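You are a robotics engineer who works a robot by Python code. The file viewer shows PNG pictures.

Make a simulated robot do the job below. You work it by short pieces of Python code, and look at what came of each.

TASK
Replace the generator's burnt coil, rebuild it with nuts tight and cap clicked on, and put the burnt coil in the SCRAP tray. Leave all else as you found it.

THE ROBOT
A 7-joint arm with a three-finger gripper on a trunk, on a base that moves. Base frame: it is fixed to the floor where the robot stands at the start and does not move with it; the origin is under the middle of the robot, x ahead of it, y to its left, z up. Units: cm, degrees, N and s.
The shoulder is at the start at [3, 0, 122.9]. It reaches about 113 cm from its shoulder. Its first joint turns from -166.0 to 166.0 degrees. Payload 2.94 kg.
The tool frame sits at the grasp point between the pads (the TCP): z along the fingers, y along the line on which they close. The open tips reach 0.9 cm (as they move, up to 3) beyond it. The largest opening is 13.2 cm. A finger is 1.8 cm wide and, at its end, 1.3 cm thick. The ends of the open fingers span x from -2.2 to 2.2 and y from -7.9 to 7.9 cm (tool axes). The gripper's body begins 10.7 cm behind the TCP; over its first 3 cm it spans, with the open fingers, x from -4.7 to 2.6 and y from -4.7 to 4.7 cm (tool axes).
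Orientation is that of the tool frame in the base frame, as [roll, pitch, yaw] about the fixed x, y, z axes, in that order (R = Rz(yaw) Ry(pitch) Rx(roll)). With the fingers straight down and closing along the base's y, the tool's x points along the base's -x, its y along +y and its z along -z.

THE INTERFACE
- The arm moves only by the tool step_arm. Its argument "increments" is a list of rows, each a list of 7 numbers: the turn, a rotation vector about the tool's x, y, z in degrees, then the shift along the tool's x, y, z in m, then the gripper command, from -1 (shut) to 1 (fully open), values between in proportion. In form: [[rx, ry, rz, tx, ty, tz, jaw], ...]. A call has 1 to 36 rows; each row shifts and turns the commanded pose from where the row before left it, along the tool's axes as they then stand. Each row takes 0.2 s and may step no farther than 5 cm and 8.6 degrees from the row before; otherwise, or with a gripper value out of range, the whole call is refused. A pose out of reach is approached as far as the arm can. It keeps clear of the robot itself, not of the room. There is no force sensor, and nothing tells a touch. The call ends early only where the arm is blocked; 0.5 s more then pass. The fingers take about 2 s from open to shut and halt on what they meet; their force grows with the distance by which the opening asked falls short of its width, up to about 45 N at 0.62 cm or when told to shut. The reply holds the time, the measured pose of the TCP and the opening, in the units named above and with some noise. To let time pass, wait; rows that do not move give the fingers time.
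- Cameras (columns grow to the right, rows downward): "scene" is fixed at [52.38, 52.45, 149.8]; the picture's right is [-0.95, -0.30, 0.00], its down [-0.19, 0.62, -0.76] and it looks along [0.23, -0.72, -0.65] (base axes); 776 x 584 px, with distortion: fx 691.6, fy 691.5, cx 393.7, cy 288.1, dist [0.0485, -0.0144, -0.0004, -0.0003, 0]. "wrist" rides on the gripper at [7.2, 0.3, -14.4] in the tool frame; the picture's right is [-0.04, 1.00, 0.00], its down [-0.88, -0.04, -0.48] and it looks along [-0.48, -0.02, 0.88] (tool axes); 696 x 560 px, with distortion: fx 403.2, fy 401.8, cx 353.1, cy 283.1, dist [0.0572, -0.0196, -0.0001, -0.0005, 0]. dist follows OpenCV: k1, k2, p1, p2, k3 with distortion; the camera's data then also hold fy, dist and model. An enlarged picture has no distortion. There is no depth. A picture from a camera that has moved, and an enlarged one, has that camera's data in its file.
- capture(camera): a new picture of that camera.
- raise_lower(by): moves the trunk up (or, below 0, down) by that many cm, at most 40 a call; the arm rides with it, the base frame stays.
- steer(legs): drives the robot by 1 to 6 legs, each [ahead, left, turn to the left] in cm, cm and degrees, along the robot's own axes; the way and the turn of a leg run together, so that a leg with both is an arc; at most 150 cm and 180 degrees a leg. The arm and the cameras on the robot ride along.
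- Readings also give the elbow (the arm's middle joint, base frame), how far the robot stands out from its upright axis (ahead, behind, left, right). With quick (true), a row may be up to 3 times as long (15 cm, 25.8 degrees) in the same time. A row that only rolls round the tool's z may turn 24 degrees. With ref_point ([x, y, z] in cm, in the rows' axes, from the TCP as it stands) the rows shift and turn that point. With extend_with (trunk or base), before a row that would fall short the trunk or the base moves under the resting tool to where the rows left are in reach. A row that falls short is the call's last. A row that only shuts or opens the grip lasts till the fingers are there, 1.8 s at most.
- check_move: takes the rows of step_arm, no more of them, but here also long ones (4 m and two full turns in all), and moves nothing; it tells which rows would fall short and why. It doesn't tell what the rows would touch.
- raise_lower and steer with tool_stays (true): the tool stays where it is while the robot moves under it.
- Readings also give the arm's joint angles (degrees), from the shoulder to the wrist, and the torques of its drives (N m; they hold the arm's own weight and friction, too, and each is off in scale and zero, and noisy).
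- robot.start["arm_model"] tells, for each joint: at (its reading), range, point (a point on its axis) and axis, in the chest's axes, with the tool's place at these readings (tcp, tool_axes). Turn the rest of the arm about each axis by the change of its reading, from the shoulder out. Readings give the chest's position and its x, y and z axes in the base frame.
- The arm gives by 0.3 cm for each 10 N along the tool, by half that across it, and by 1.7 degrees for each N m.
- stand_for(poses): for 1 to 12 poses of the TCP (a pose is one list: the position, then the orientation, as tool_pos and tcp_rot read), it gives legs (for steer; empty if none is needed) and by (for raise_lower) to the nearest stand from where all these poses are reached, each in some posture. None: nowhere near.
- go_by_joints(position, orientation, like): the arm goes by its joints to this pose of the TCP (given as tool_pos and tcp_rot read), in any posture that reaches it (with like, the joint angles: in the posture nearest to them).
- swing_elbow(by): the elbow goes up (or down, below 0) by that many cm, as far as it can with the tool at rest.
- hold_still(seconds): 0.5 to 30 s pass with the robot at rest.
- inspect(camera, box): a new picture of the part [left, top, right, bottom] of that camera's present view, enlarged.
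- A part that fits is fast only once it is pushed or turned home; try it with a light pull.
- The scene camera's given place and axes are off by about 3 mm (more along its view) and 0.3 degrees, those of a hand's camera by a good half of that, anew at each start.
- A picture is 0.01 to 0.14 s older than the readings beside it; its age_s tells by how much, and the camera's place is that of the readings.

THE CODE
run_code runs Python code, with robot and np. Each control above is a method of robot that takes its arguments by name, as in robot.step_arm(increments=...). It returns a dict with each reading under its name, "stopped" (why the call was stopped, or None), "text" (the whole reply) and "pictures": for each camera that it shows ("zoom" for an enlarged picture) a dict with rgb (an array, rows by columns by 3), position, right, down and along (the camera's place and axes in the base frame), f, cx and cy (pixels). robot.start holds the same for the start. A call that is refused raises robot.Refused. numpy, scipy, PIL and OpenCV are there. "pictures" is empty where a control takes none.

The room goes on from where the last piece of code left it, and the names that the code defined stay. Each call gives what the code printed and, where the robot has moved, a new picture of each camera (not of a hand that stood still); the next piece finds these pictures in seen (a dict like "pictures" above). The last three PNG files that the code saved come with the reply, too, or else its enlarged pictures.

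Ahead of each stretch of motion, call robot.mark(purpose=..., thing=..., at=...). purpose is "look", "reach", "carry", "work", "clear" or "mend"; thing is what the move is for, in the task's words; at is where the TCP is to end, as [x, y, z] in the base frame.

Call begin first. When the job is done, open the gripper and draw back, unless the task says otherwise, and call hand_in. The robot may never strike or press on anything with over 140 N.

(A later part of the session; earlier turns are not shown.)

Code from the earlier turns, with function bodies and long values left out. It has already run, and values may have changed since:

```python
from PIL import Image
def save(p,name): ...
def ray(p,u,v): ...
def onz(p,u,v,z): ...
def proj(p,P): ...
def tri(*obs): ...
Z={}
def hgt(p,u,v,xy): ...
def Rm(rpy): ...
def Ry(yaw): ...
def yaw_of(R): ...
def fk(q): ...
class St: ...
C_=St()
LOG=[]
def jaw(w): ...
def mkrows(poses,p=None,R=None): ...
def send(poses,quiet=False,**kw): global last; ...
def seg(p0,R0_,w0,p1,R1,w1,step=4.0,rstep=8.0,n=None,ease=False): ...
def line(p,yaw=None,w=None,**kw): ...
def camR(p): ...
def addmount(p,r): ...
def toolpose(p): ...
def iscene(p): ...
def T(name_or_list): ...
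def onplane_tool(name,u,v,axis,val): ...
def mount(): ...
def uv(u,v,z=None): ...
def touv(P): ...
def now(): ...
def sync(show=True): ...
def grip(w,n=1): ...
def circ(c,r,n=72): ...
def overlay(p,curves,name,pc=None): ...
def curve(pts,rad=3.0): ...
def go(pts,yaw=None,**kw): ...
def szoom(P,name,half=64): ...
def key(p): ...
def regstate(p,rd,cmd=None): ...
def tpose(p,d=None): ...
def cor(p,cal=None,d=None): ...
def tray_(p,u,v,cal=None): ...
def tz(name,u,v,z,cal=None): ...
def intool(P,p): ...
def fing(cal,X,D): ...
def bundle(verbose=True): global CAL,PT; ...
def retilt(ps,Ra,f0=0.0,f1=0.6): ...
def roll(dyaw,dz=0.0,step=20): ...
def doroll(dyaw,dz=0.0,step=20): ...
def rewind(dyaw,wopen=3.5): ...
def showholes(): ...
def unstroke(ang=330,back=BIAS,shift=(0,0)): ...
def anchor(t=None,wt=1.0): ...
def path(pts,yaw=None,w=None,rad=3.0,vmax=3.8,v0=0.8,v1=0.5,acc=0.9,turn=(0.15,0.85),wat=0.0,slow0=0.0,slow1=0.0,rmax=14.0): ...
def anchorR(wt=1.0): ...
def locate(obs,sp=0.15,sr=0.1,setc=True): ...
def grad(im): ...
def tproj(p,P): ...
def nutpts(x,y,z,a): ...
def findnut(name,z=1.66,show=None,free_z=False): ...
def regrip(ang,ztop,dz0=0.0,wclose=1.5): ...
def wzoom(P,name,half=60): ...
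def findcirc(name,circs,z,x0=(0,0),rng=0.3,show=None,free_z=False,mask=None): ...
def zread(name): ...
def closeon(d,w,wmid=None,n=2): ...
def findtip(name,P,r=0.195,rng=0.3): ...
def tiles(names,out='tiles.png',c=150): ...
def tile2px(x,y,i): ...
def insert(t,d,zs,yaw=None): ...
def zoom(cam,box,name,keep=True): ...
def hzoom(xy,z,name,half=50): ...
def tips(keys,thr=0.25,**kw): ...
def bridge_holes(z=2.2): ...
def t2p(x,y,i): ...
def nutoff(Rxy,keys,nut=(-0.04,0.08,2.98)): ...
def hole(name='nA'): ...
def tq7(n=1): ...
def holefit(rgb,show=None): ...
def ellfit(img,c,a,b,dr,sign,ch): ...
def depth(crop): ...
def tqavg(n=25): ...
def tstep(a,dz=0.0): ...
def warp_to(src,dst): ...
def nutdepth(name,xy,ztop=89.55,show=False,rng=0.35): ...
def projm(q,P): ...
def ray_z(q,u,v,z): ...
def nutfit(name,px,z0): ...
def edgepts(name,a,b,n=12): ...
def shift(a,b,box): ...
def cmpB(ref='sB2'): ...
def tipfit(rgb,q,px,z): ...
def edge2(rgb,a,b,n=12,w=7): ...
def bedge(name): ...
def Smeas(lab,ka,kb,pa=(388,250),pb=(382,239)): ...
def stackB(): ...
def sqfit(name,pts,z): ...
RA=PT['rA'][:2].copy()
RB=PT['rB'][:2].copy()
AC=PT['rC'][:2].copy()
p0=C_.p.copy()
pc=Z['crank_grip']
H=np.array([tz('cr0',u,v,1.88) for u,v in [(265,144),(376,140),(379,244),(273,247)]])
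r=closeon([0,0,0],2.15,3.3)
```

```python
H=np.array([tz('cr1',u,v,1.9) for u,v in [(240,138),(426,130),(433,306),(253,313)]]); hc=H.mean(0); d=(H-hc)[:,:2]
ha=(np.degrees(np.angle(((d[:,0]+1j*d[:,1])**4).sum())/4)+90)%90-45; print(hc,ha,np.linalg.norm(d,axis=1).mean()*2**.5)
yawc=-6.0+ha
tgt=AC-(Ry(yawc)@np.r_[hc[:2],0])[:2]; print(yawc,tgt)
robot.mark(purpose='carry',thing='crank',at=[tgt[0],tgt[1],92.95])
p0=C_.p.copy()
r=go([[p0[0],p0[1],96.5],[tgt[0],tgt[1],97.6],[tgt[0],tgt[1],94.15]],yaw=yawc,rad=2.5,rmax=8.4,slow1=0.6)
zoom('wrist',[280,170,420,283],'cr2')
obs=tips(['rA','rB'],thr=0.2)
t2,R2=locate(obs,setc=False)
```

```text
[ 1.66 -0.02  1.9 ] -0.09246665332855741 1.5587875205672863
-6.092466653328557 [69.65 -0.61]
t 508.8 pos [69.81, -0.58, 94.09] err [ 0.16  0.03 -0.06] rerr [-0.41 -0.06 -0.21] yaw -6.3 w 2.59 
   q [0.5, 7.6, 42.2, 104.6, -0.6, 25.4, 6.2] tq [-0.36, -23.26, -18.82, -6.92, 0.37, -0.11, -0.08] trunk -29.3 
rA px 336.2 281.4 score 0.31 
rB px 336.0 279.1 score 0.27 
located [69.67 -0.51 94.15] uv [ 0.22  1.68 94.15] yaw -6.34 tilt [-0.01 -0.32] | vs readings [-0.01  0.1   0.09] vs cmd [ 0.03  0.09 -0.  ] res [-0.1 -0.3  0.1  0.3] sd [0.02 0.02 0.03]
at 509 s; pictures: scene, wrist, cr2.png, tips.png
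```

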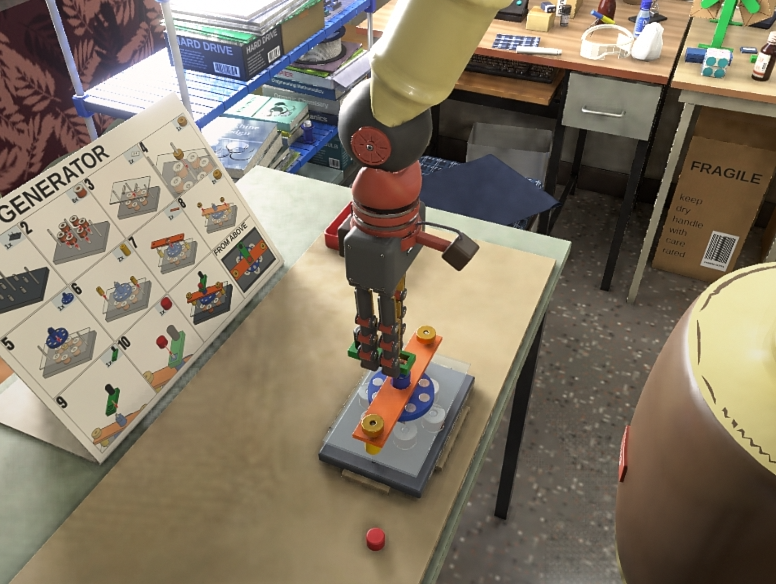

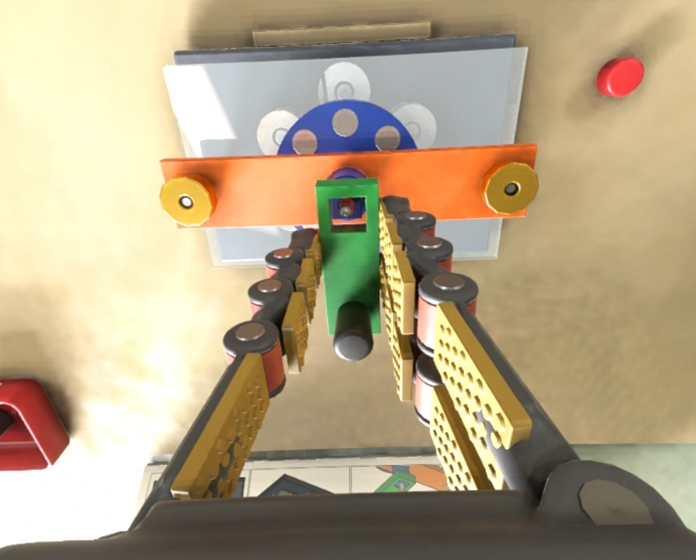

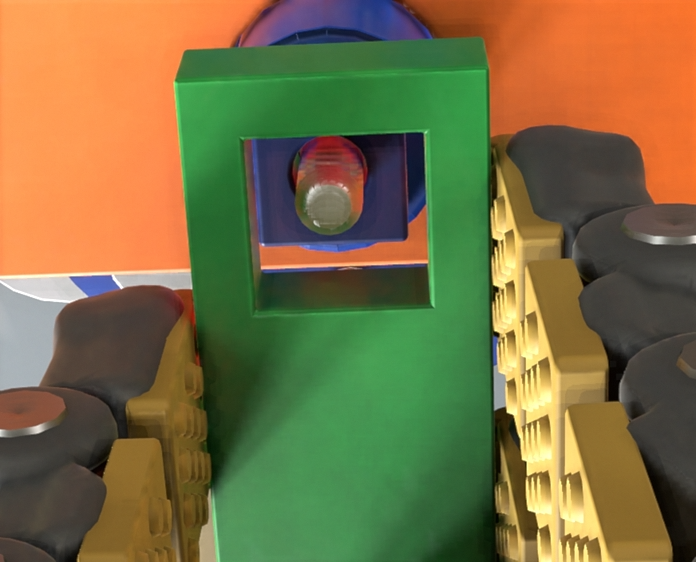

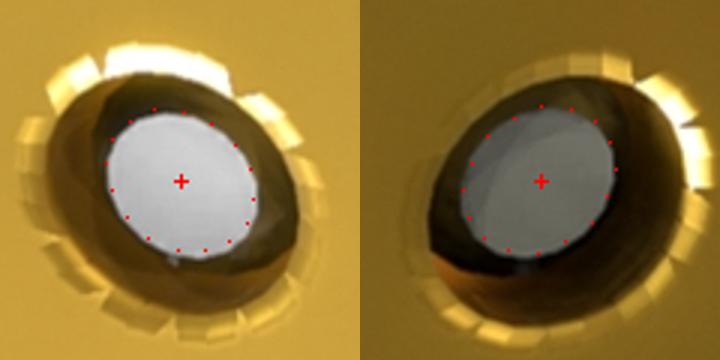

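```python
zs=t2[2]-90.85
print('bore',tz('cr2',330,172,zs),'tip',tz('cr2',328,207,t2[2]-91.83))
print('far edge',tz('cr2',265,246,zs),tz('cr2',405,241,zs),'right edge',tz('cr2',407,140,zs),tz('cr2',409,236,zs))
print('hole',hc, 'by pins',R2.T@(np.r_[AC,90.85]-t2))
```

```text
bore [ 1.67 -0.11  3.3 ] tip [ 1.67 -0.11  2.32]
far edge [ 0.99 -0.75  3.3 ] [0.98 0.56 3.3 ] right edge [1.94 0.61 3.3 ] [1.03 0.59 3.3 ]
hole [ 1.66 -0.02  1.9 ] by pins [ 1.67 -0.11  3.3 ]
at 509 s; pictures: none, as the robot has not moved
```

```python
p1=C_.p+C_.R@np.array([0.015,-0.07,0]); C_.yaw=C_.yaw+0.2; R1=Ry(C_.yaw)
r=send([(np.r_[p1[:2],z],R1,C_.w) for z in (94.03,93.88,93.68,93.48)])
zoom('wrist',[280,170,420,283],'cr2')
obs=tips(['rA','rB'],thr=0.2)
t2,R2=locate(obs,setc=False); print('by pins',R2.T@(np.r_[AC,90.85]-t2))
```

```text
t 509.9 pos [69.74, -0.81, 93.64] err [ 0.11 -0.14  0.16] rerr [-0.3   0.03  0.19] yaw -5.7 w 2.59 
   q [0.7, 8.3, 42.5, 104.2, -0.7, 24.8, 5.6] tq [0.39, -23.37, -18.51, -6.29, 0.39, -0.04, -0.02] trunk -29.3 
rA px 338.2 286.5 score 0.32 
rB px 343.3 284.1 score 0.25 
located [69.68 -0.67 93.53] uv [ 0.06  1.7  93.53] yaw -5.82 tilt [-0.01 -0.32] | vs readings [-0.09  0.14 -0.07] vs cmd [0.06 0.   0.05] res [ 0.1 -0.5  0.   0.4] sd [0.01 0.02 0.03]
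by pins [1.7  0.06 2.68]
at 510 s; pictures: scene, wrist, cr2.png, tips.png
```

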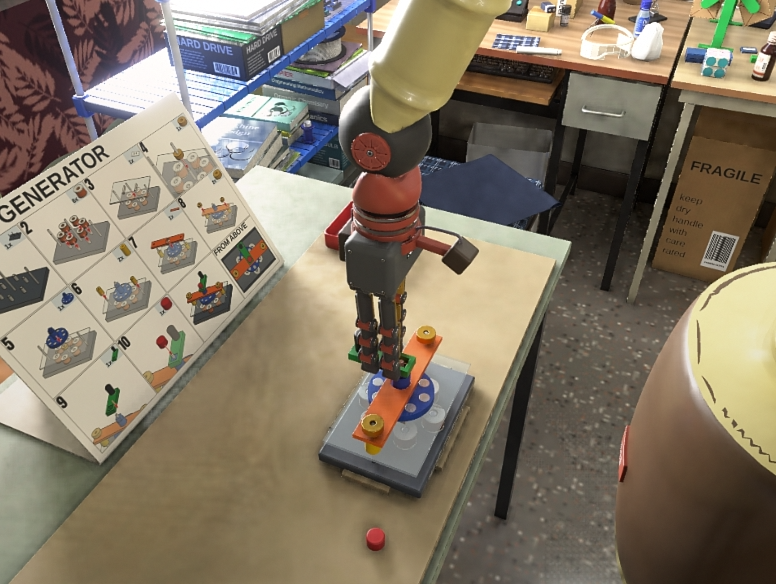

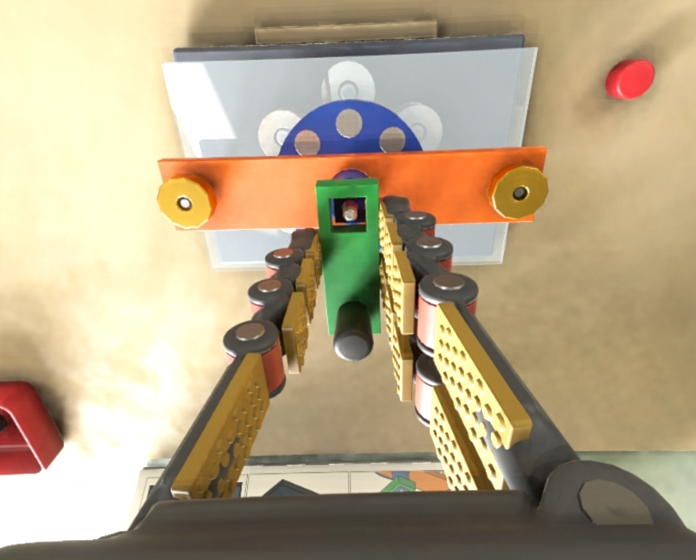

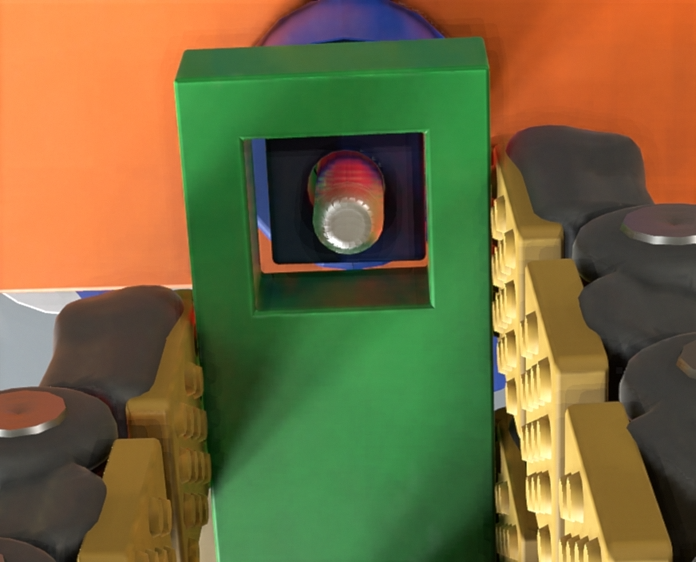

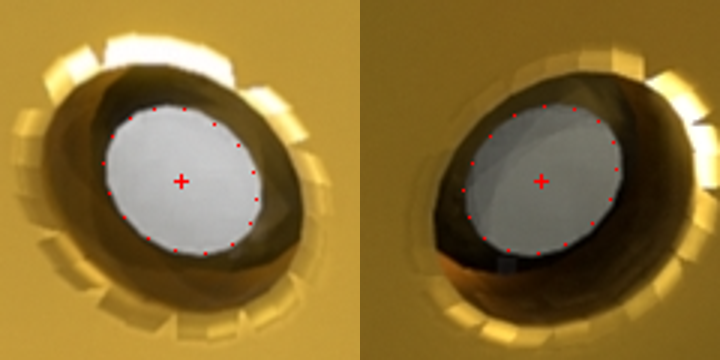

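```python
p1=C_.p+C_.R@np.array([0.02,0.04,0])
r=send([(np.r_[p1[:2],z],C_.R,C_.w) for z in (93.28,93.08,92.92,92.85)])
zoom('wrist',[280,170,420,283],'cr2')
obs=tips(['rA','rB'],thr=0.2)
t2,R2=locate(obs,setc=False); print('by pins',R2.T@(np.r_[AC,90.85]-t2))
szoom(np.r_[AC,90.6],'sq_s',34);
```

```text
t 510.9 pos [69.71, -0.54, 92.99] err [0.1  0.09 0.14] rerr [-0.3   0.03  0.19] yaw -5.7 w 2.59 
   q [0.6, 8.8, 42.9, 104.0, -0.7, 24.1, 5.7] tq [0.36, -23.27, -19.1, -6.79, 0.32, 0.11, -0.07] trunk -29.3 
rA px 344.3 280.0 score 0.33 
rB px 347.1 280.4 score 0.26 
located [69.61 -0.61 92.89] uv [ 0.12  1.63 92.89] yaw -5.79 tilt [-0.07 -0.31] | vs readings [-0.02  0.01 -0.01] vs cmd [0.   0.02 0.04] res [-0.  -0.4  0.   0.4] sd [0.01 0.02 0.03]
by pins [1.62 0.01 2.04]
at 511 s; pictures: scene, wrist, cr2.png, tips.png, sq_s.png
```

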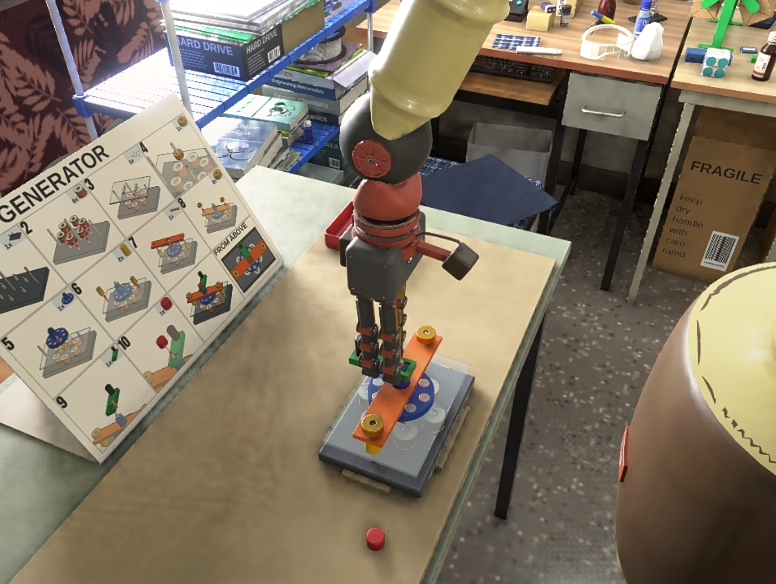

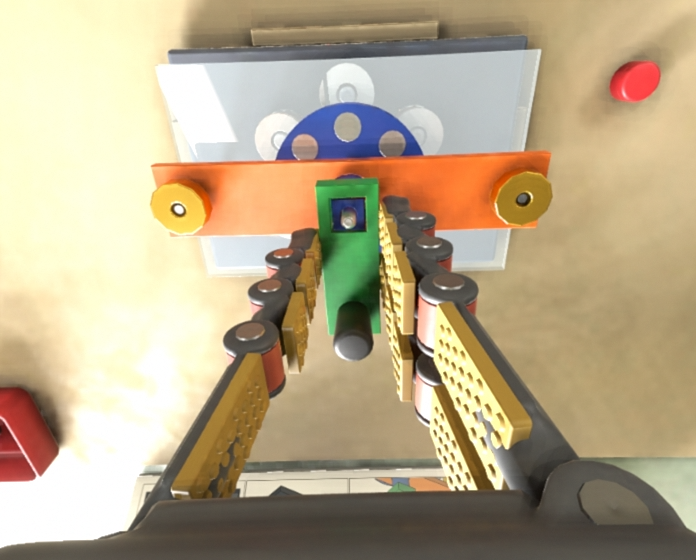

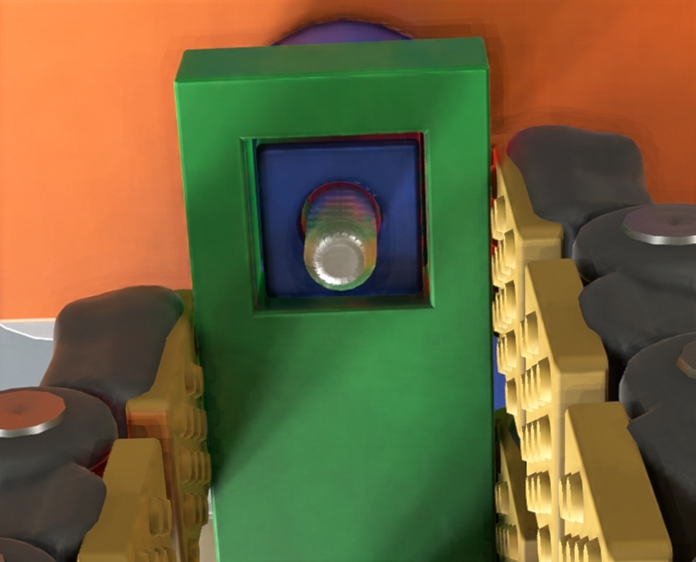

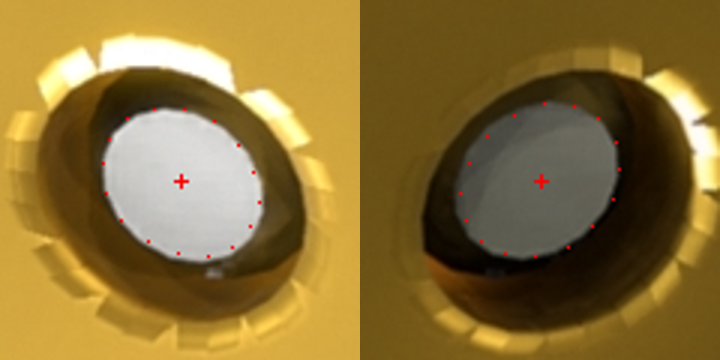

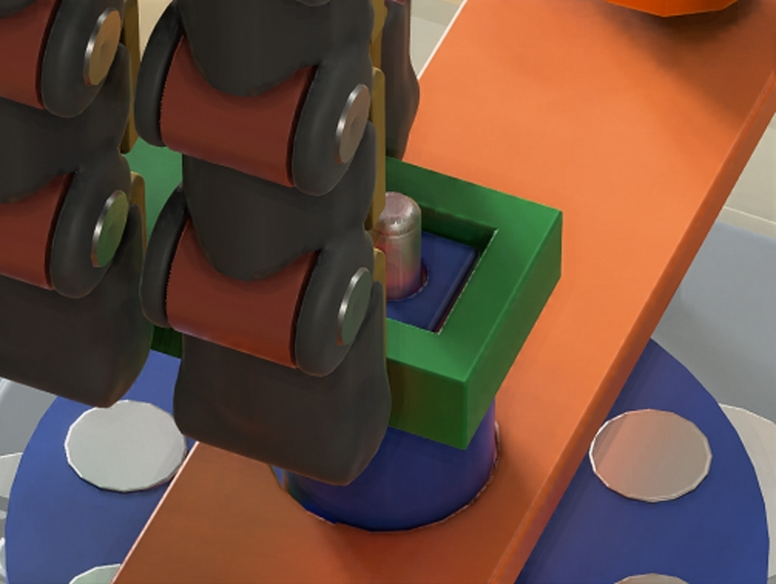

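```python
robot.mark(purpose='clear',thing='crank',at=[69.6,-0.6,97.0])
r=grip(4.0,2)
zoom('wrist',[280,170,420,283],'cr3')
robot.mark(purpose='reach',thing='cap',at=[65.85,15.7,83.9])
p0=C_.p.copy()
r=go([[p0[0],p0[1],98.0],[65.85,15.7,96.0],[65.85,15.7,83.95]],yaw=-6.2,rad=4.0,rmax=8.4,slow1=1.0)
zoom('wrist',[280,170,420,283],'cp0')
szoom(np.r_[AC+[1.5,0],90.8],'sq_s',45)
Image.fromarray(np.hstack([Z['cap_grip']['rgb'],Z['cap_rel']['rgb']])).save('cmp2.png')
```

```text
t 512.1 pos [69.72, -0.5, 92.94] err [0.11 0.13 0.09] rerr [-0.24 -0.38  0.09] yaw -5.8 w 4.01 
   q [0.6, 8.7, 43.1, 104.2, -0.4, 23.5, 5.5] tq [-0.31, -23.29, -18.38, -6.33, 0.31, 0.01, -0.05] trunk -29.3 
t 515.4 pos [66.08, 15.84, 83.99] err [0.23 0.14 0.04] rerr [-0.02 -0.2  -0.  ] yaw -6.2 w 4.01 
   q [-21.0, 17.8, 48.1, 99.4, -0.3, 14.4, 27.5] tq [0.25, -26.17, -17.88, -4.76, 0.35, -0.1, -0.02] trunk -29.3 
at 515 s; pictures: scene, wrist, cp0.png, sq_s.png, cmp2.png
```

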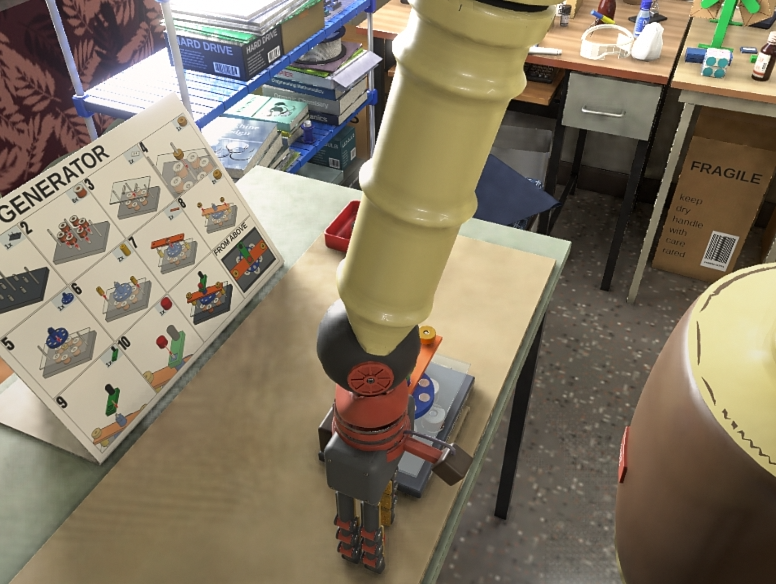

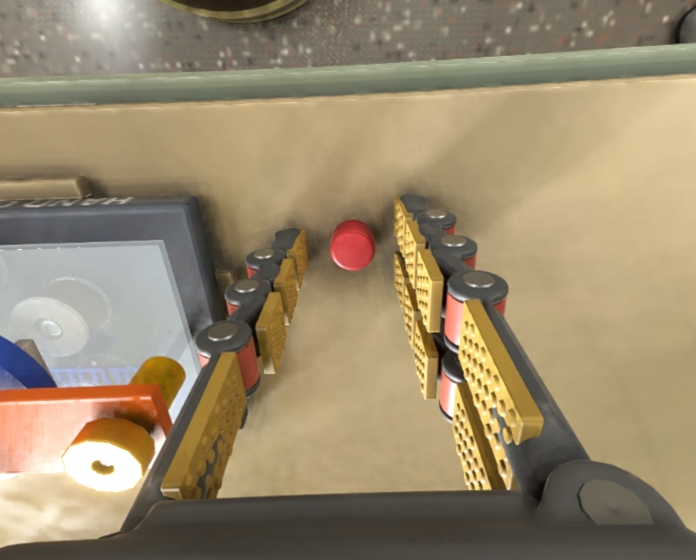

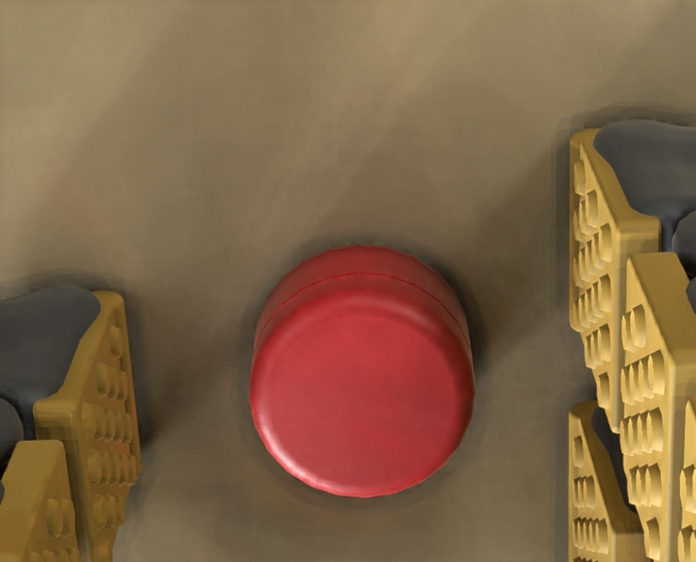

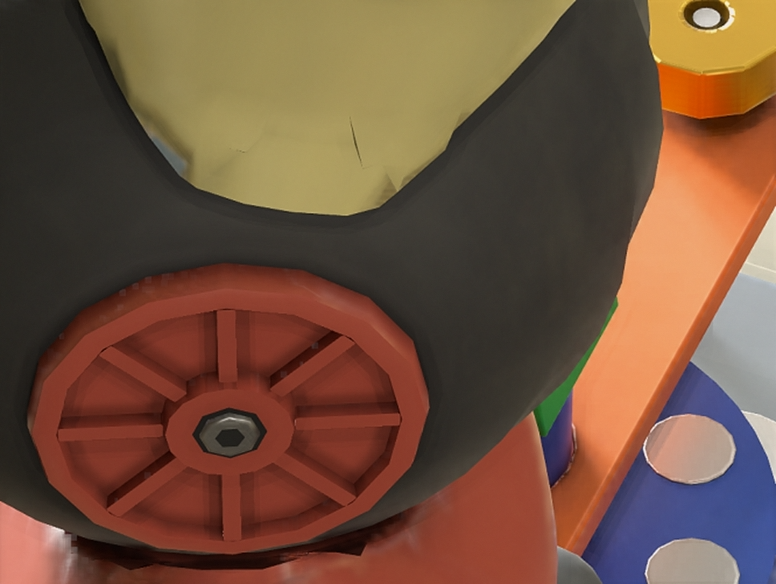

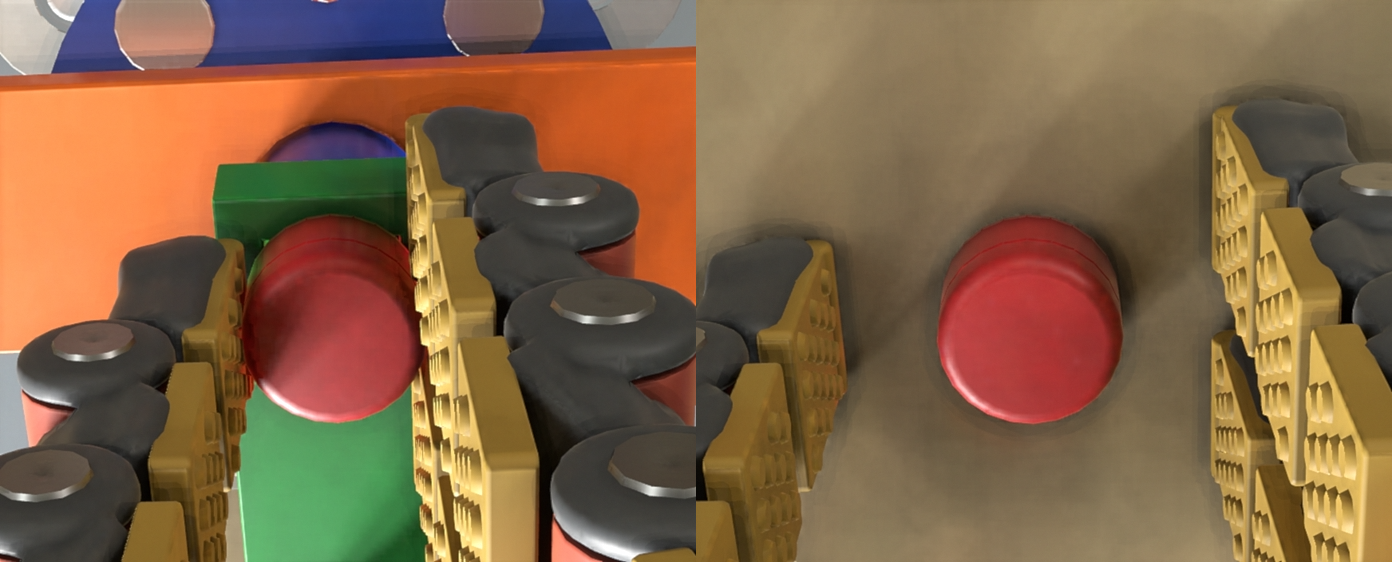

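```python
CAPC=[(0.97,0.12,100,260),(1.0,1.33,-70,70)]
print(findcirc('cp0',CAPC,1.62,x0=(0.1,0.1),show='fc.png'), findcirc('cp0',CAPC,1.62,x0=(0.1,0.1),free_z=True))
print('orig grip',findcirc('cap_grip',CAPC,1.62), 'rel',findcirc('cap_rel',CAPC,1.62), findcirc('cap_rel',CAPC,1.62,free_z=True))
save(Z['cr3'],'cr3b.png')
for i,(p,R_,r) in enumerate(LOG[:16]): print(i,r['clock'],np.round(p,2),r['tool_pos'],r['gripper_width'],r['joint torques'])
```

```text
(array([0.1 , 0.11, 1.62]), np.float64(0.4950684607028961)) (array([0.09, 0.11, 1.65]), np.float64(0.4953303635120392))
orig grip (array([-0.05,  0.06,  1.62]), np.float64(0.4990875720977783)) rel (array([-0.06,  0.05,  1.62]), np.float64(0.49510106444358826)) (array([-0.07,  0.05,  1.63]), np.float64(0.49514150619506836))
0 5.8 [ 68.   -0.6 101. ] [67.85, -0.62, 101.16] 4.47 [0.25, -20.42, -18.39, -7.73, 0.41, 0.04, -0.17]
1 7.3 [67.94 -0.57 93.86] [68.01, -0.56, 93.74] 3.59 [0.13, -23.19, -18.22, -6.22, 0.41, -0.04, -0.17]
2 8.9 [67.94 -0.57 93.86] [68.0, -0.53, 93.7] 1.86 [-0.76, -22.94, -17.55, -5.25, 0.27, 0.54, -0.05]
3 10.8 [67.94 -0.57 95.86] [68.11, -0.61, 96.01] 1.86 [-0.85, -21.43, -18.12, -7.46, 0.24, 0.12, 0.01]
4 13.5 [65.72 15.77 83.9 ] [65.73, 15.68, 83.98] 1.86 [0.11, -26.1, -18.06, -4.37, 0.38, 0.06, -0.14]
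5 14.7 [65.72 15.77 83.9 ] [65.91, 15.72, 83.82] 4.18 [-0.45, -25.38, -17.86, -4.49, 0.32, -0.03, -0.06]
6 17.6 [69.53 -0.75 97.5 ] [69.7, -0.77, 97.56] 4.18 [-0.62, -22.09, -19.01, -7.71, 0.3, 0.11, -0.06]
7 18.9 [69.97 -0.73 92.51] [70.04, -0.69, 92.6] 3.94 [0.16, -27.0, -18.44, -6.41, 0.46, 0.41, -0.11]
8 21.2 [69.96 -0.8  92.51] [69.99, -0.74, 92.65] 2.62 [0.12, -26.54, -19.04, -6.68, 0.39, 0.39, -0.08]
9 22.9 [69.96 -0.8  95.11] [70.02, -0.78, 95.19] 2.62 [-0.5, -25.14, -19.34, -7.0, 0.29, 0.47, -0.1]
10 25.9 [73.47 21.99 83.82] [73.55, 21.98, 83.95] 2.62 [0.45, -29.14, -18.99, -6.19, 0.31, 0.01, -0.11]
11 26.9 [73.47 21.99 83.82] [73.55, 22.01, 83.96] 4.2 [-0.54, -29.06, -19.02, -6.07, 0.51, -0.19, -0.13]
12 31.6 [68.81  7.23 93.5 ] [68.97, 7.27, 93.46] 4.0 [-0.44, -23.77, -18.12, -6.37, 0.21, -0.11, -0.06]
13 32.6 [68.84  7.21 91.05] [68.85, 7.12, 91.3] 4.0 [-0.28, -24.5, -18.7, -6.26, 0.17, -0.13, -0.01]
14 34.2 [68.84  7.21 91.05] [68.93, 7.26, 91.2] 2.3 [0.61, -24.1, -19.52, -7.02, 0.24, -0.09, -0.13]
15 37.6 [68.84  7.21 91.13] [68.85, 7.14, 91.14] 2.3 [-1.77, -25.97, -20.13, -6.78, 0.56, -0.15, -0.1]
at 515 s; pictures: fc.png, cr3b.png
```

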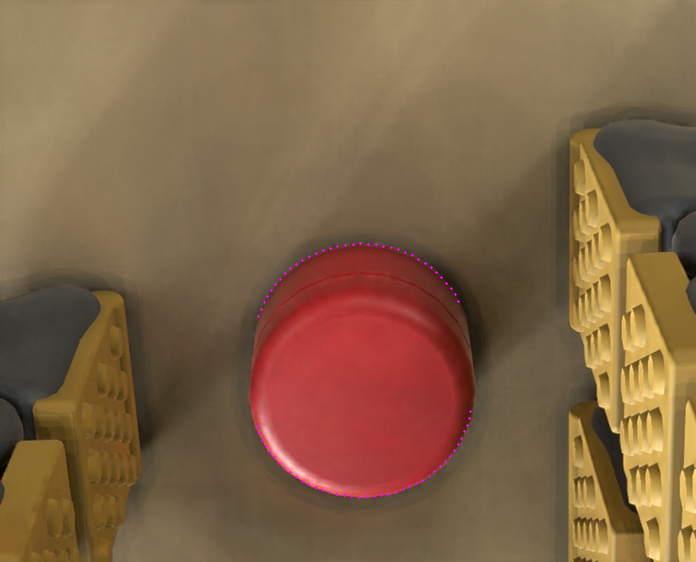

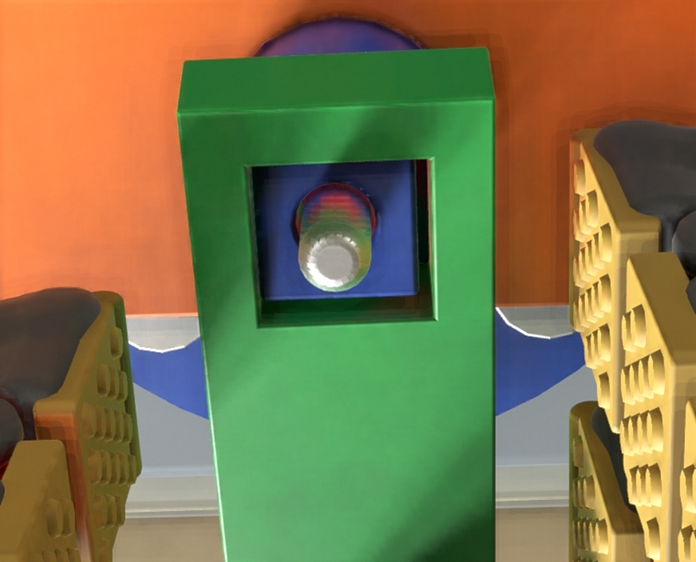

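```python
r=closeon([0.10,0.04,0.02],1.2,2.8)
assert 1.7<r['gripper_width']<2.0
zoom('wrist',[280,170,420,283],'_c'); cv,s=findcirc('_c',CAPC,1.62,free_z=True); print(cv,s,findcirc('_c',CAPC,1.62))
robot.mark(purpose='carry',thing='cap',at=[68.0,-0.5,94.0])
p0=C_.p.copy(); tgt=AC-(Ry(-6.2)@np.r_[cv[:2],0])[:2]
r=go([[p0[0],p0[1],97.0],[tgt[0],tgt[1],98.8],[tgt[0],tgt[1],95.15]],yaw=-6.2,rad=2.5,rmax=8.4,slow1=0.5)
zoom('wrist',[280,170,420,283],'cp1'); cv,s=findcirc('cp1',CAPC,1.62,free_z=True); print(cv,s,findcirc('cp1',CAPC,1.62))
t2,R2,d=nutoff(AC,['rA','rB'],nut=(cv[0],cv[1],cv[2]+1.35))
szoom(np.r_[AC,91.8],'scap',30);
```

```text
t 517.2 pos [66.0, 15.75, 83.97] err [ 0.25 -0.    0.04] rerr [-0.2   0.02 -0.1 ] yaw -6.3 w 1.87 
   q [-21.1, 17.7, 48.1, 99.4, -0.5, 14.6, 27.9] tq [0.01, -25.04, -17.92, -4.59, 0.21, -0.05, -0.03] trunk -29.3 
[-0.07  0.05  1.67] 0.49379321932792664 (array([-0.05,  0.05,  1.62]), np.float64(0.4931051731109619))
t 520.3 pos [68.04, -0.4, 95.27] err [0.11 0.09 0.12] rerr [-0.21 -0.08 -0.1 ] yaw -6.3 w 1.87 
   q [0.5, 4.8, 42.2, 107.5, -0.3, 25.2, 6.0] tq [-0.1, -22.91, -18.49, -6.7, 0.42, -0.1, -0.09] trunk -29.3 
[-0.05  0.06  1.62] 0.4982622265815735 (array([-0.05,  0.06,  1.62]), np.float64(0.4982586205005646))
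rA px 344.7 289.9 score 0.28 
rB px 347.7 287.4 score 0.21 
located [67.84 -0.42 95.17] uv [ 0.11 -0.15 95.17] yaw -6.34 tilt [ 0.04 -0.17] | vs readings [-0.06  0.02 -0.04] vs cmd [-0.08  0.07  0.02] res [ 0.  -0.1 -0.   0.1] sd [0.02 0.02 0.03]
nut bottom [67.9  -0.38 92.21] to rod [ 0.1  -0.07]
at 520 s; pictures: scene, wrist, cp1.png, tips.png, scap.png
```

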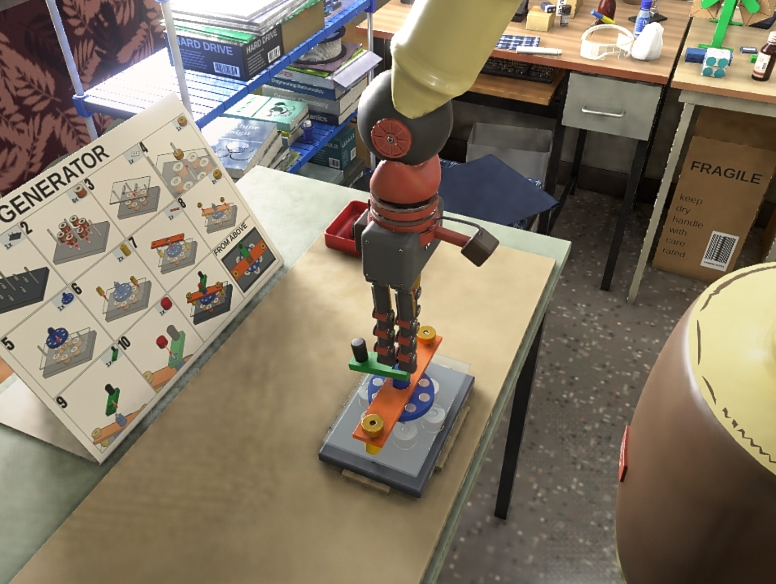

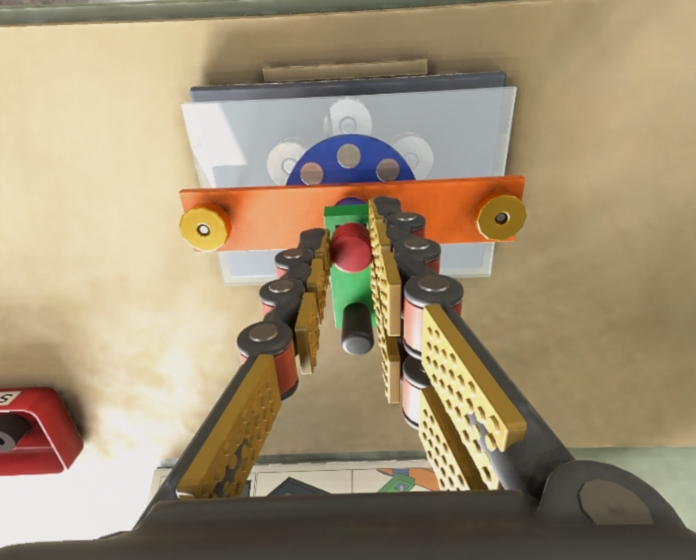

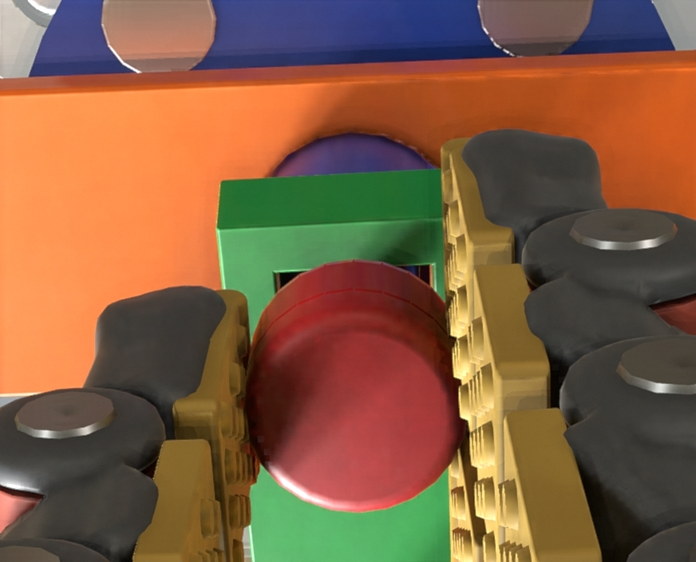

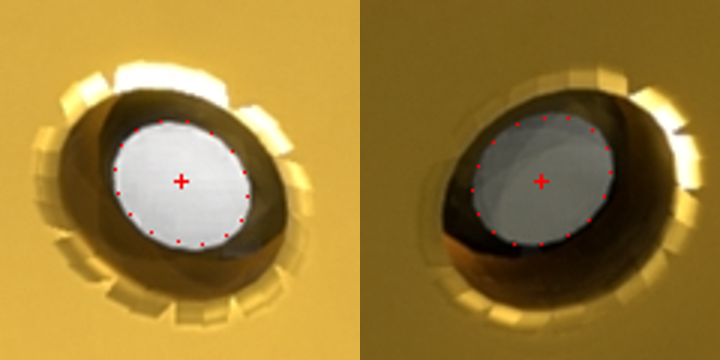

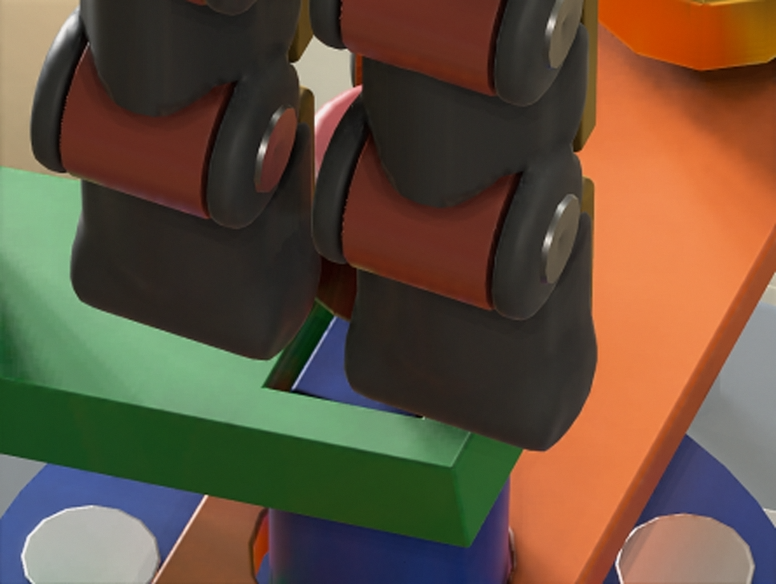

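```python
p1=C_.p+np.array([0.08,-0.045,0])
r=send([(np.r_[p1[:2],z],C_.R,C_.w) for z in (95.05,94.9,94.72,94.55)])
zoom('wrist',[280,170,420,283],'cp1'); cv,s=findcirc('cp1',CAPC,1.62,free_z=True); print(cv,s)
t2,R2,d=nutoff(AC,['rA','rB'],nut=(cv[0],cv[1],cv[2]+1.35))
```

```text
t 521.4 pos [68.0, -0.42, 94.58] err [-0.01  0.12  0.03] rerr [-0.2   0.02 -0.1 ] yaw -6.3 w 1.87 
   q [0.5, 5.4, 42.6, 107.2, -0.3, 24.6, 5.9] tq [-0.23, -22.58, -18.09, -6.2, 0.26, -0.03, -0.03] trunk -29.3 
[-0.08  0.05  1.67] 0.4975947439670563
rA px 340.5 290.5 score 0.29 
rB px 342.3 289.1 score 0.21 
located [67.91 -0.44 94.59] uv [ 0.09 -0.09 94.59] yaw -6.37 tilt [-0.02 -0.15] | vs readings [-0.06  0.04  0.04] vs cmd [-0.1   0.09  0.04] res [-0.   0.   0.1 -0. ] sd [0.02 0.02 0.03]
nut bottom [67.99 -0.41 91.57] to rod [ 0.01 -0.04]
at 521 s; pictures: scene, wrist, cp1.png, tips.png
```

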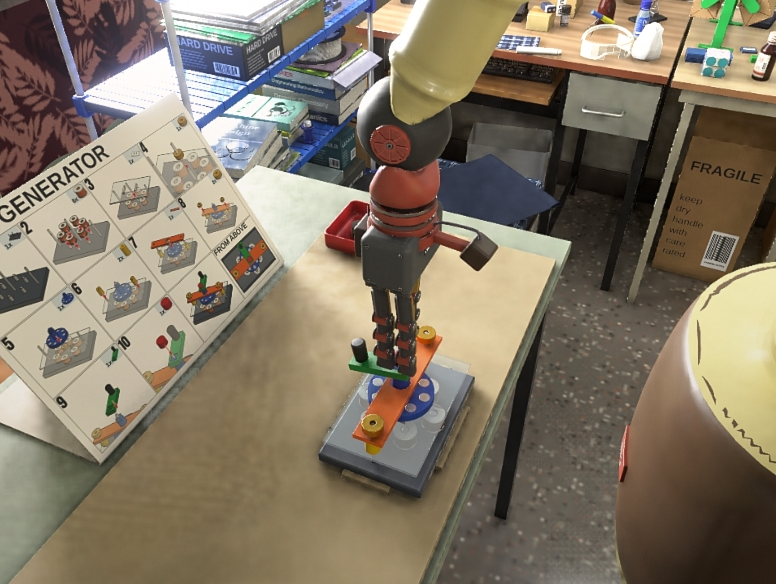

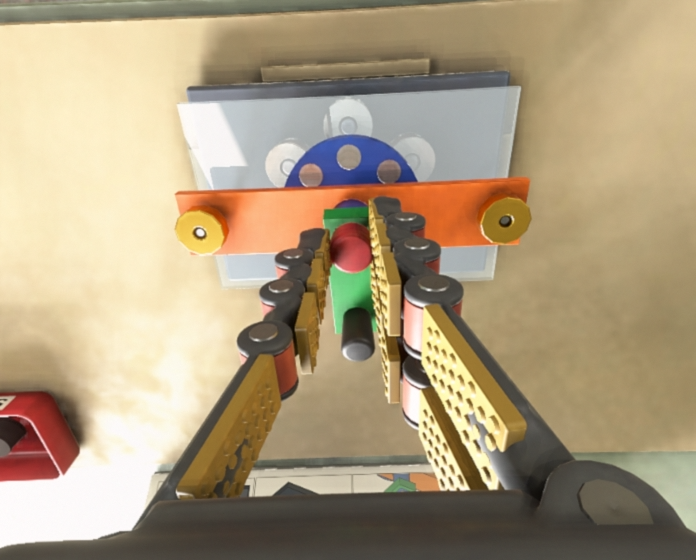

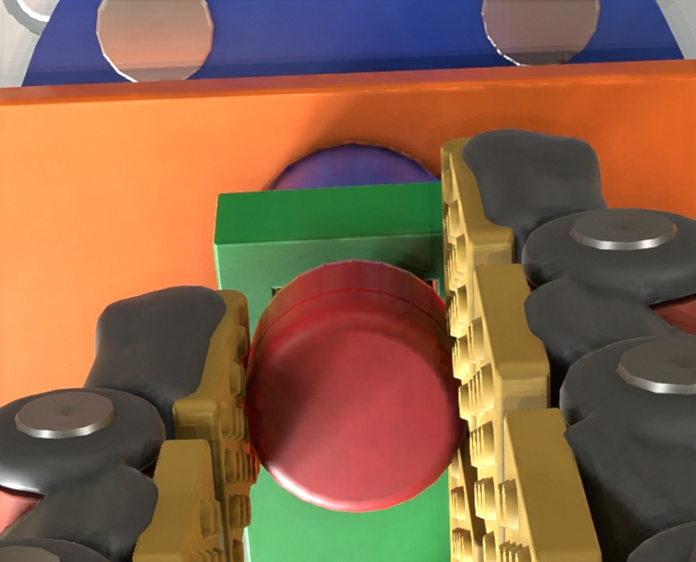

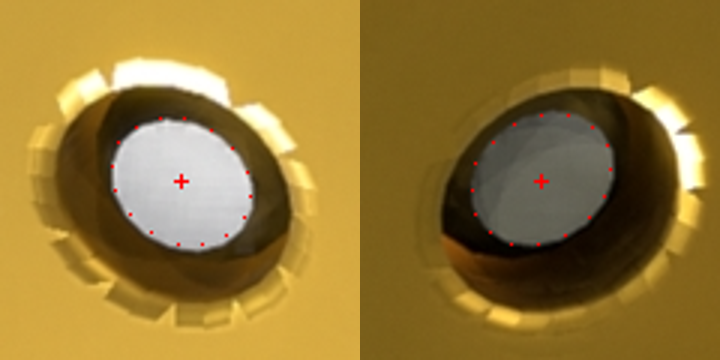

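```python
def tipz(na,nb,pa=None,pb=None):
    """depth of the rod tips' mid point below the TCP (tool z), from their known spacing"""
    out=[]
    for n,xy,pp in ((na,RA,pa),(nb,RB,pb)):
        if pp is None:
            d,tip,im,s=nutdepth(n,np.array(xy)); pp=projm(cor(Z[n]),np.r_[tip,89.43][None])[0]
        out.append((n,pp))
    f=lambda z:np.linalg.norm(tz(na,*out[0][1],z)-tz(nb,*out[1][1],z))-15.555
    from scipy.optimize import brentq
    z=brentq(f,1,9); return z,((tz(na,*out[0][1],z)+tz(nb,*out[1][1],z))/2).round(3)
print('orig',tipz('w3l','w3r'),toolpose(Z['w3l'])[0],toolpose(Z['cap_grip'])[0], findcirc('w3a',CAPC,1.62,rng=0.3) if Z['w3a']['f']>800 else None)
print('now',tipz('trA','trB'))
```

```text
orig (4.4181330803194765, array([0.03, 0.07, 4.42])) [67.9  -0.75 93.78] [67.93 -0.73 93.93] (array([-0.03,  0.07,  1.62]), np.float64(0.49953746795654297))
now (5.143810814848548, array([-0.09,  0.04,  5.14]))
at 521 s; pictures: none, as the robot has not moved
```

```python
robot.mark(purpose='work',thing='cap',at=[67.93,-0.47,93.86])
p1=C_.p+np.array([0.0,-0.02,0])
r=send([(np.r_[p1[:2],z],C_.R,C_.w) for z in (94.35,94.15,93.95,93.75,93.55,93.35)])
def capstate():
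    zoom('wrist',[280,170,420,283],'cp1'); cv,s=findcirc('cp1',CAPC,1.62,free_z=True); cv2_,_=findcirc('cp1',CAPC,1.62)
    obs=tips(['rA','rB'],thr=0.15); z,m=tipz('trA','trB',obs[0][1:3],obs[1][1:3])
    print('cap in tool',cv,cv2_,'tips below TCP %.3f (seated 4.42)'%z,m,'cmd z',C_.p[2]); return z
capstate()
szoom(np.r_[AC+[1.5,0],91.0],'scap',45);
```

```text
t 522.8 pos [68.04, -0.67, 93.85] err [ 0.03 -0.11  0.5 ] rerr [-0.31 -0.07 -0.1 ] yaw -6.3 w 1.87 
   q [0.4, 6.4, 43.0, 106.5, -0.6, 23.8, 6.3] tq [-1.06, -17.46, -15.22, -6.08, 0.51, -0.84, 0.0] trunk -29.3 
rA px 344.7 272.6 score 0.28 
rB px 328.3 269.2 score 0.23 
cap in tool [-0.05  0.05  1.62] [-0.05  0.05  1.62] tips below TCP 4.401 (seated 4.42) [0.01 0.1  4.4 ] cmd z 93.35
at 523 s; pictures: scene, wrist, cp1.png, tips.png, scap.png
```

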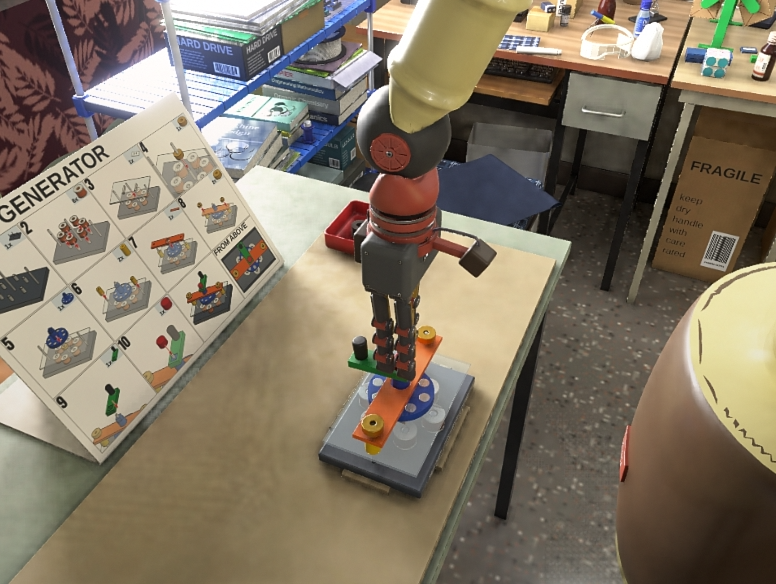

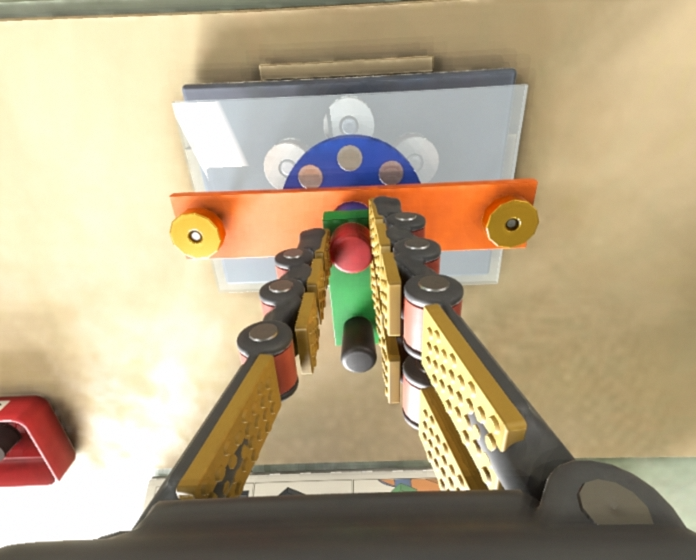

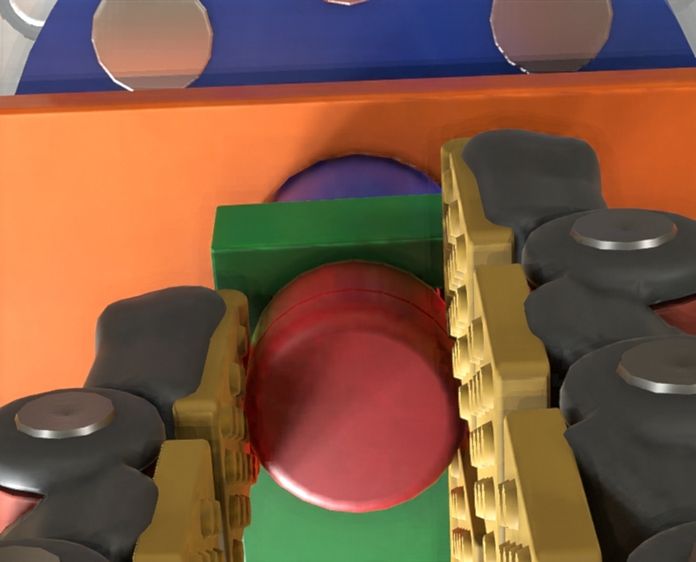

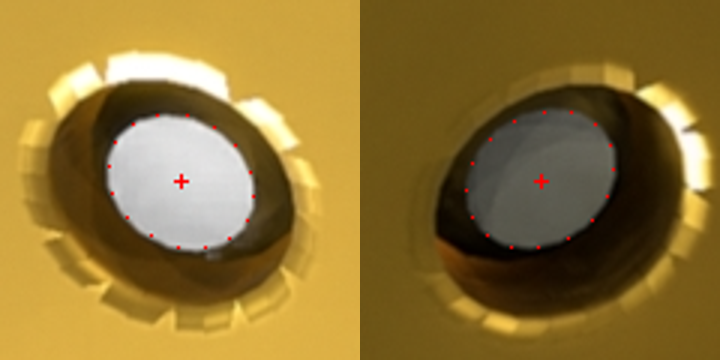

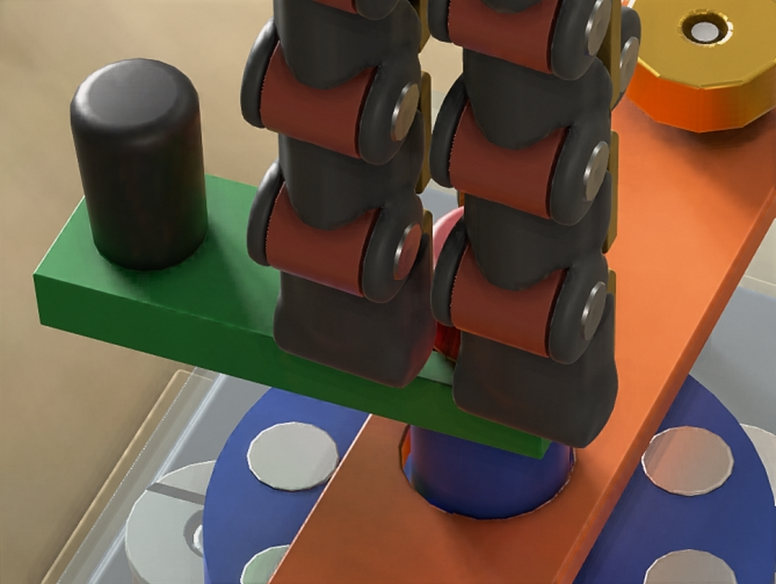

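```python
r=send([(np.r_[C_.p[:2],z],C_.R,C_.w) for z in (93.6,93.83,93.98,93.98)])
capstate()
szoom(np.r_[AC+[1.5,0],91.0],'scap2',45)
for k,b in {'handle':(60,50,215,280),'nutA':(640,0,775,135),'hub':(400,440,580,525),'finger':(480,290,620,450)}.items(): print(k,shift(Z['scap']['rgb'],Z['scap2']['rgb'],b))
```

```text
t 523.7 pos [68.04, -0.67, 93.85] err [ 0.03 -0.11 -0.13] rerr [-0.31 -0.07 -0.1 ] yaw -6.3 w 1.87 
   q [0.5, 6.0, 43.1, 106.9, -0.6, 23.6, 6.3] tq [-0.29, -23.66, -18.25, -5.25, 0.54, 0.67, -0.09] trunk -29.3 
rA px 333.2 286.5 score 0.31 
rB px 339.8 285.5 score 0.22 
cap in tool [-0.06  0.05  1.63] [-0.05  0.05  1.62] tips below TCP 4.405 (seated 4.42) [0.01 0.1  4.41] cmd z 93.98
handle [ 0.55 -0.12]
nutA [-0.01  0.  ]
hub [0.04 0.06]
finger [0.29 0.21]
at 524 s; pictures: scene, wrist, cp1.png, tips.png, scap2.png
```

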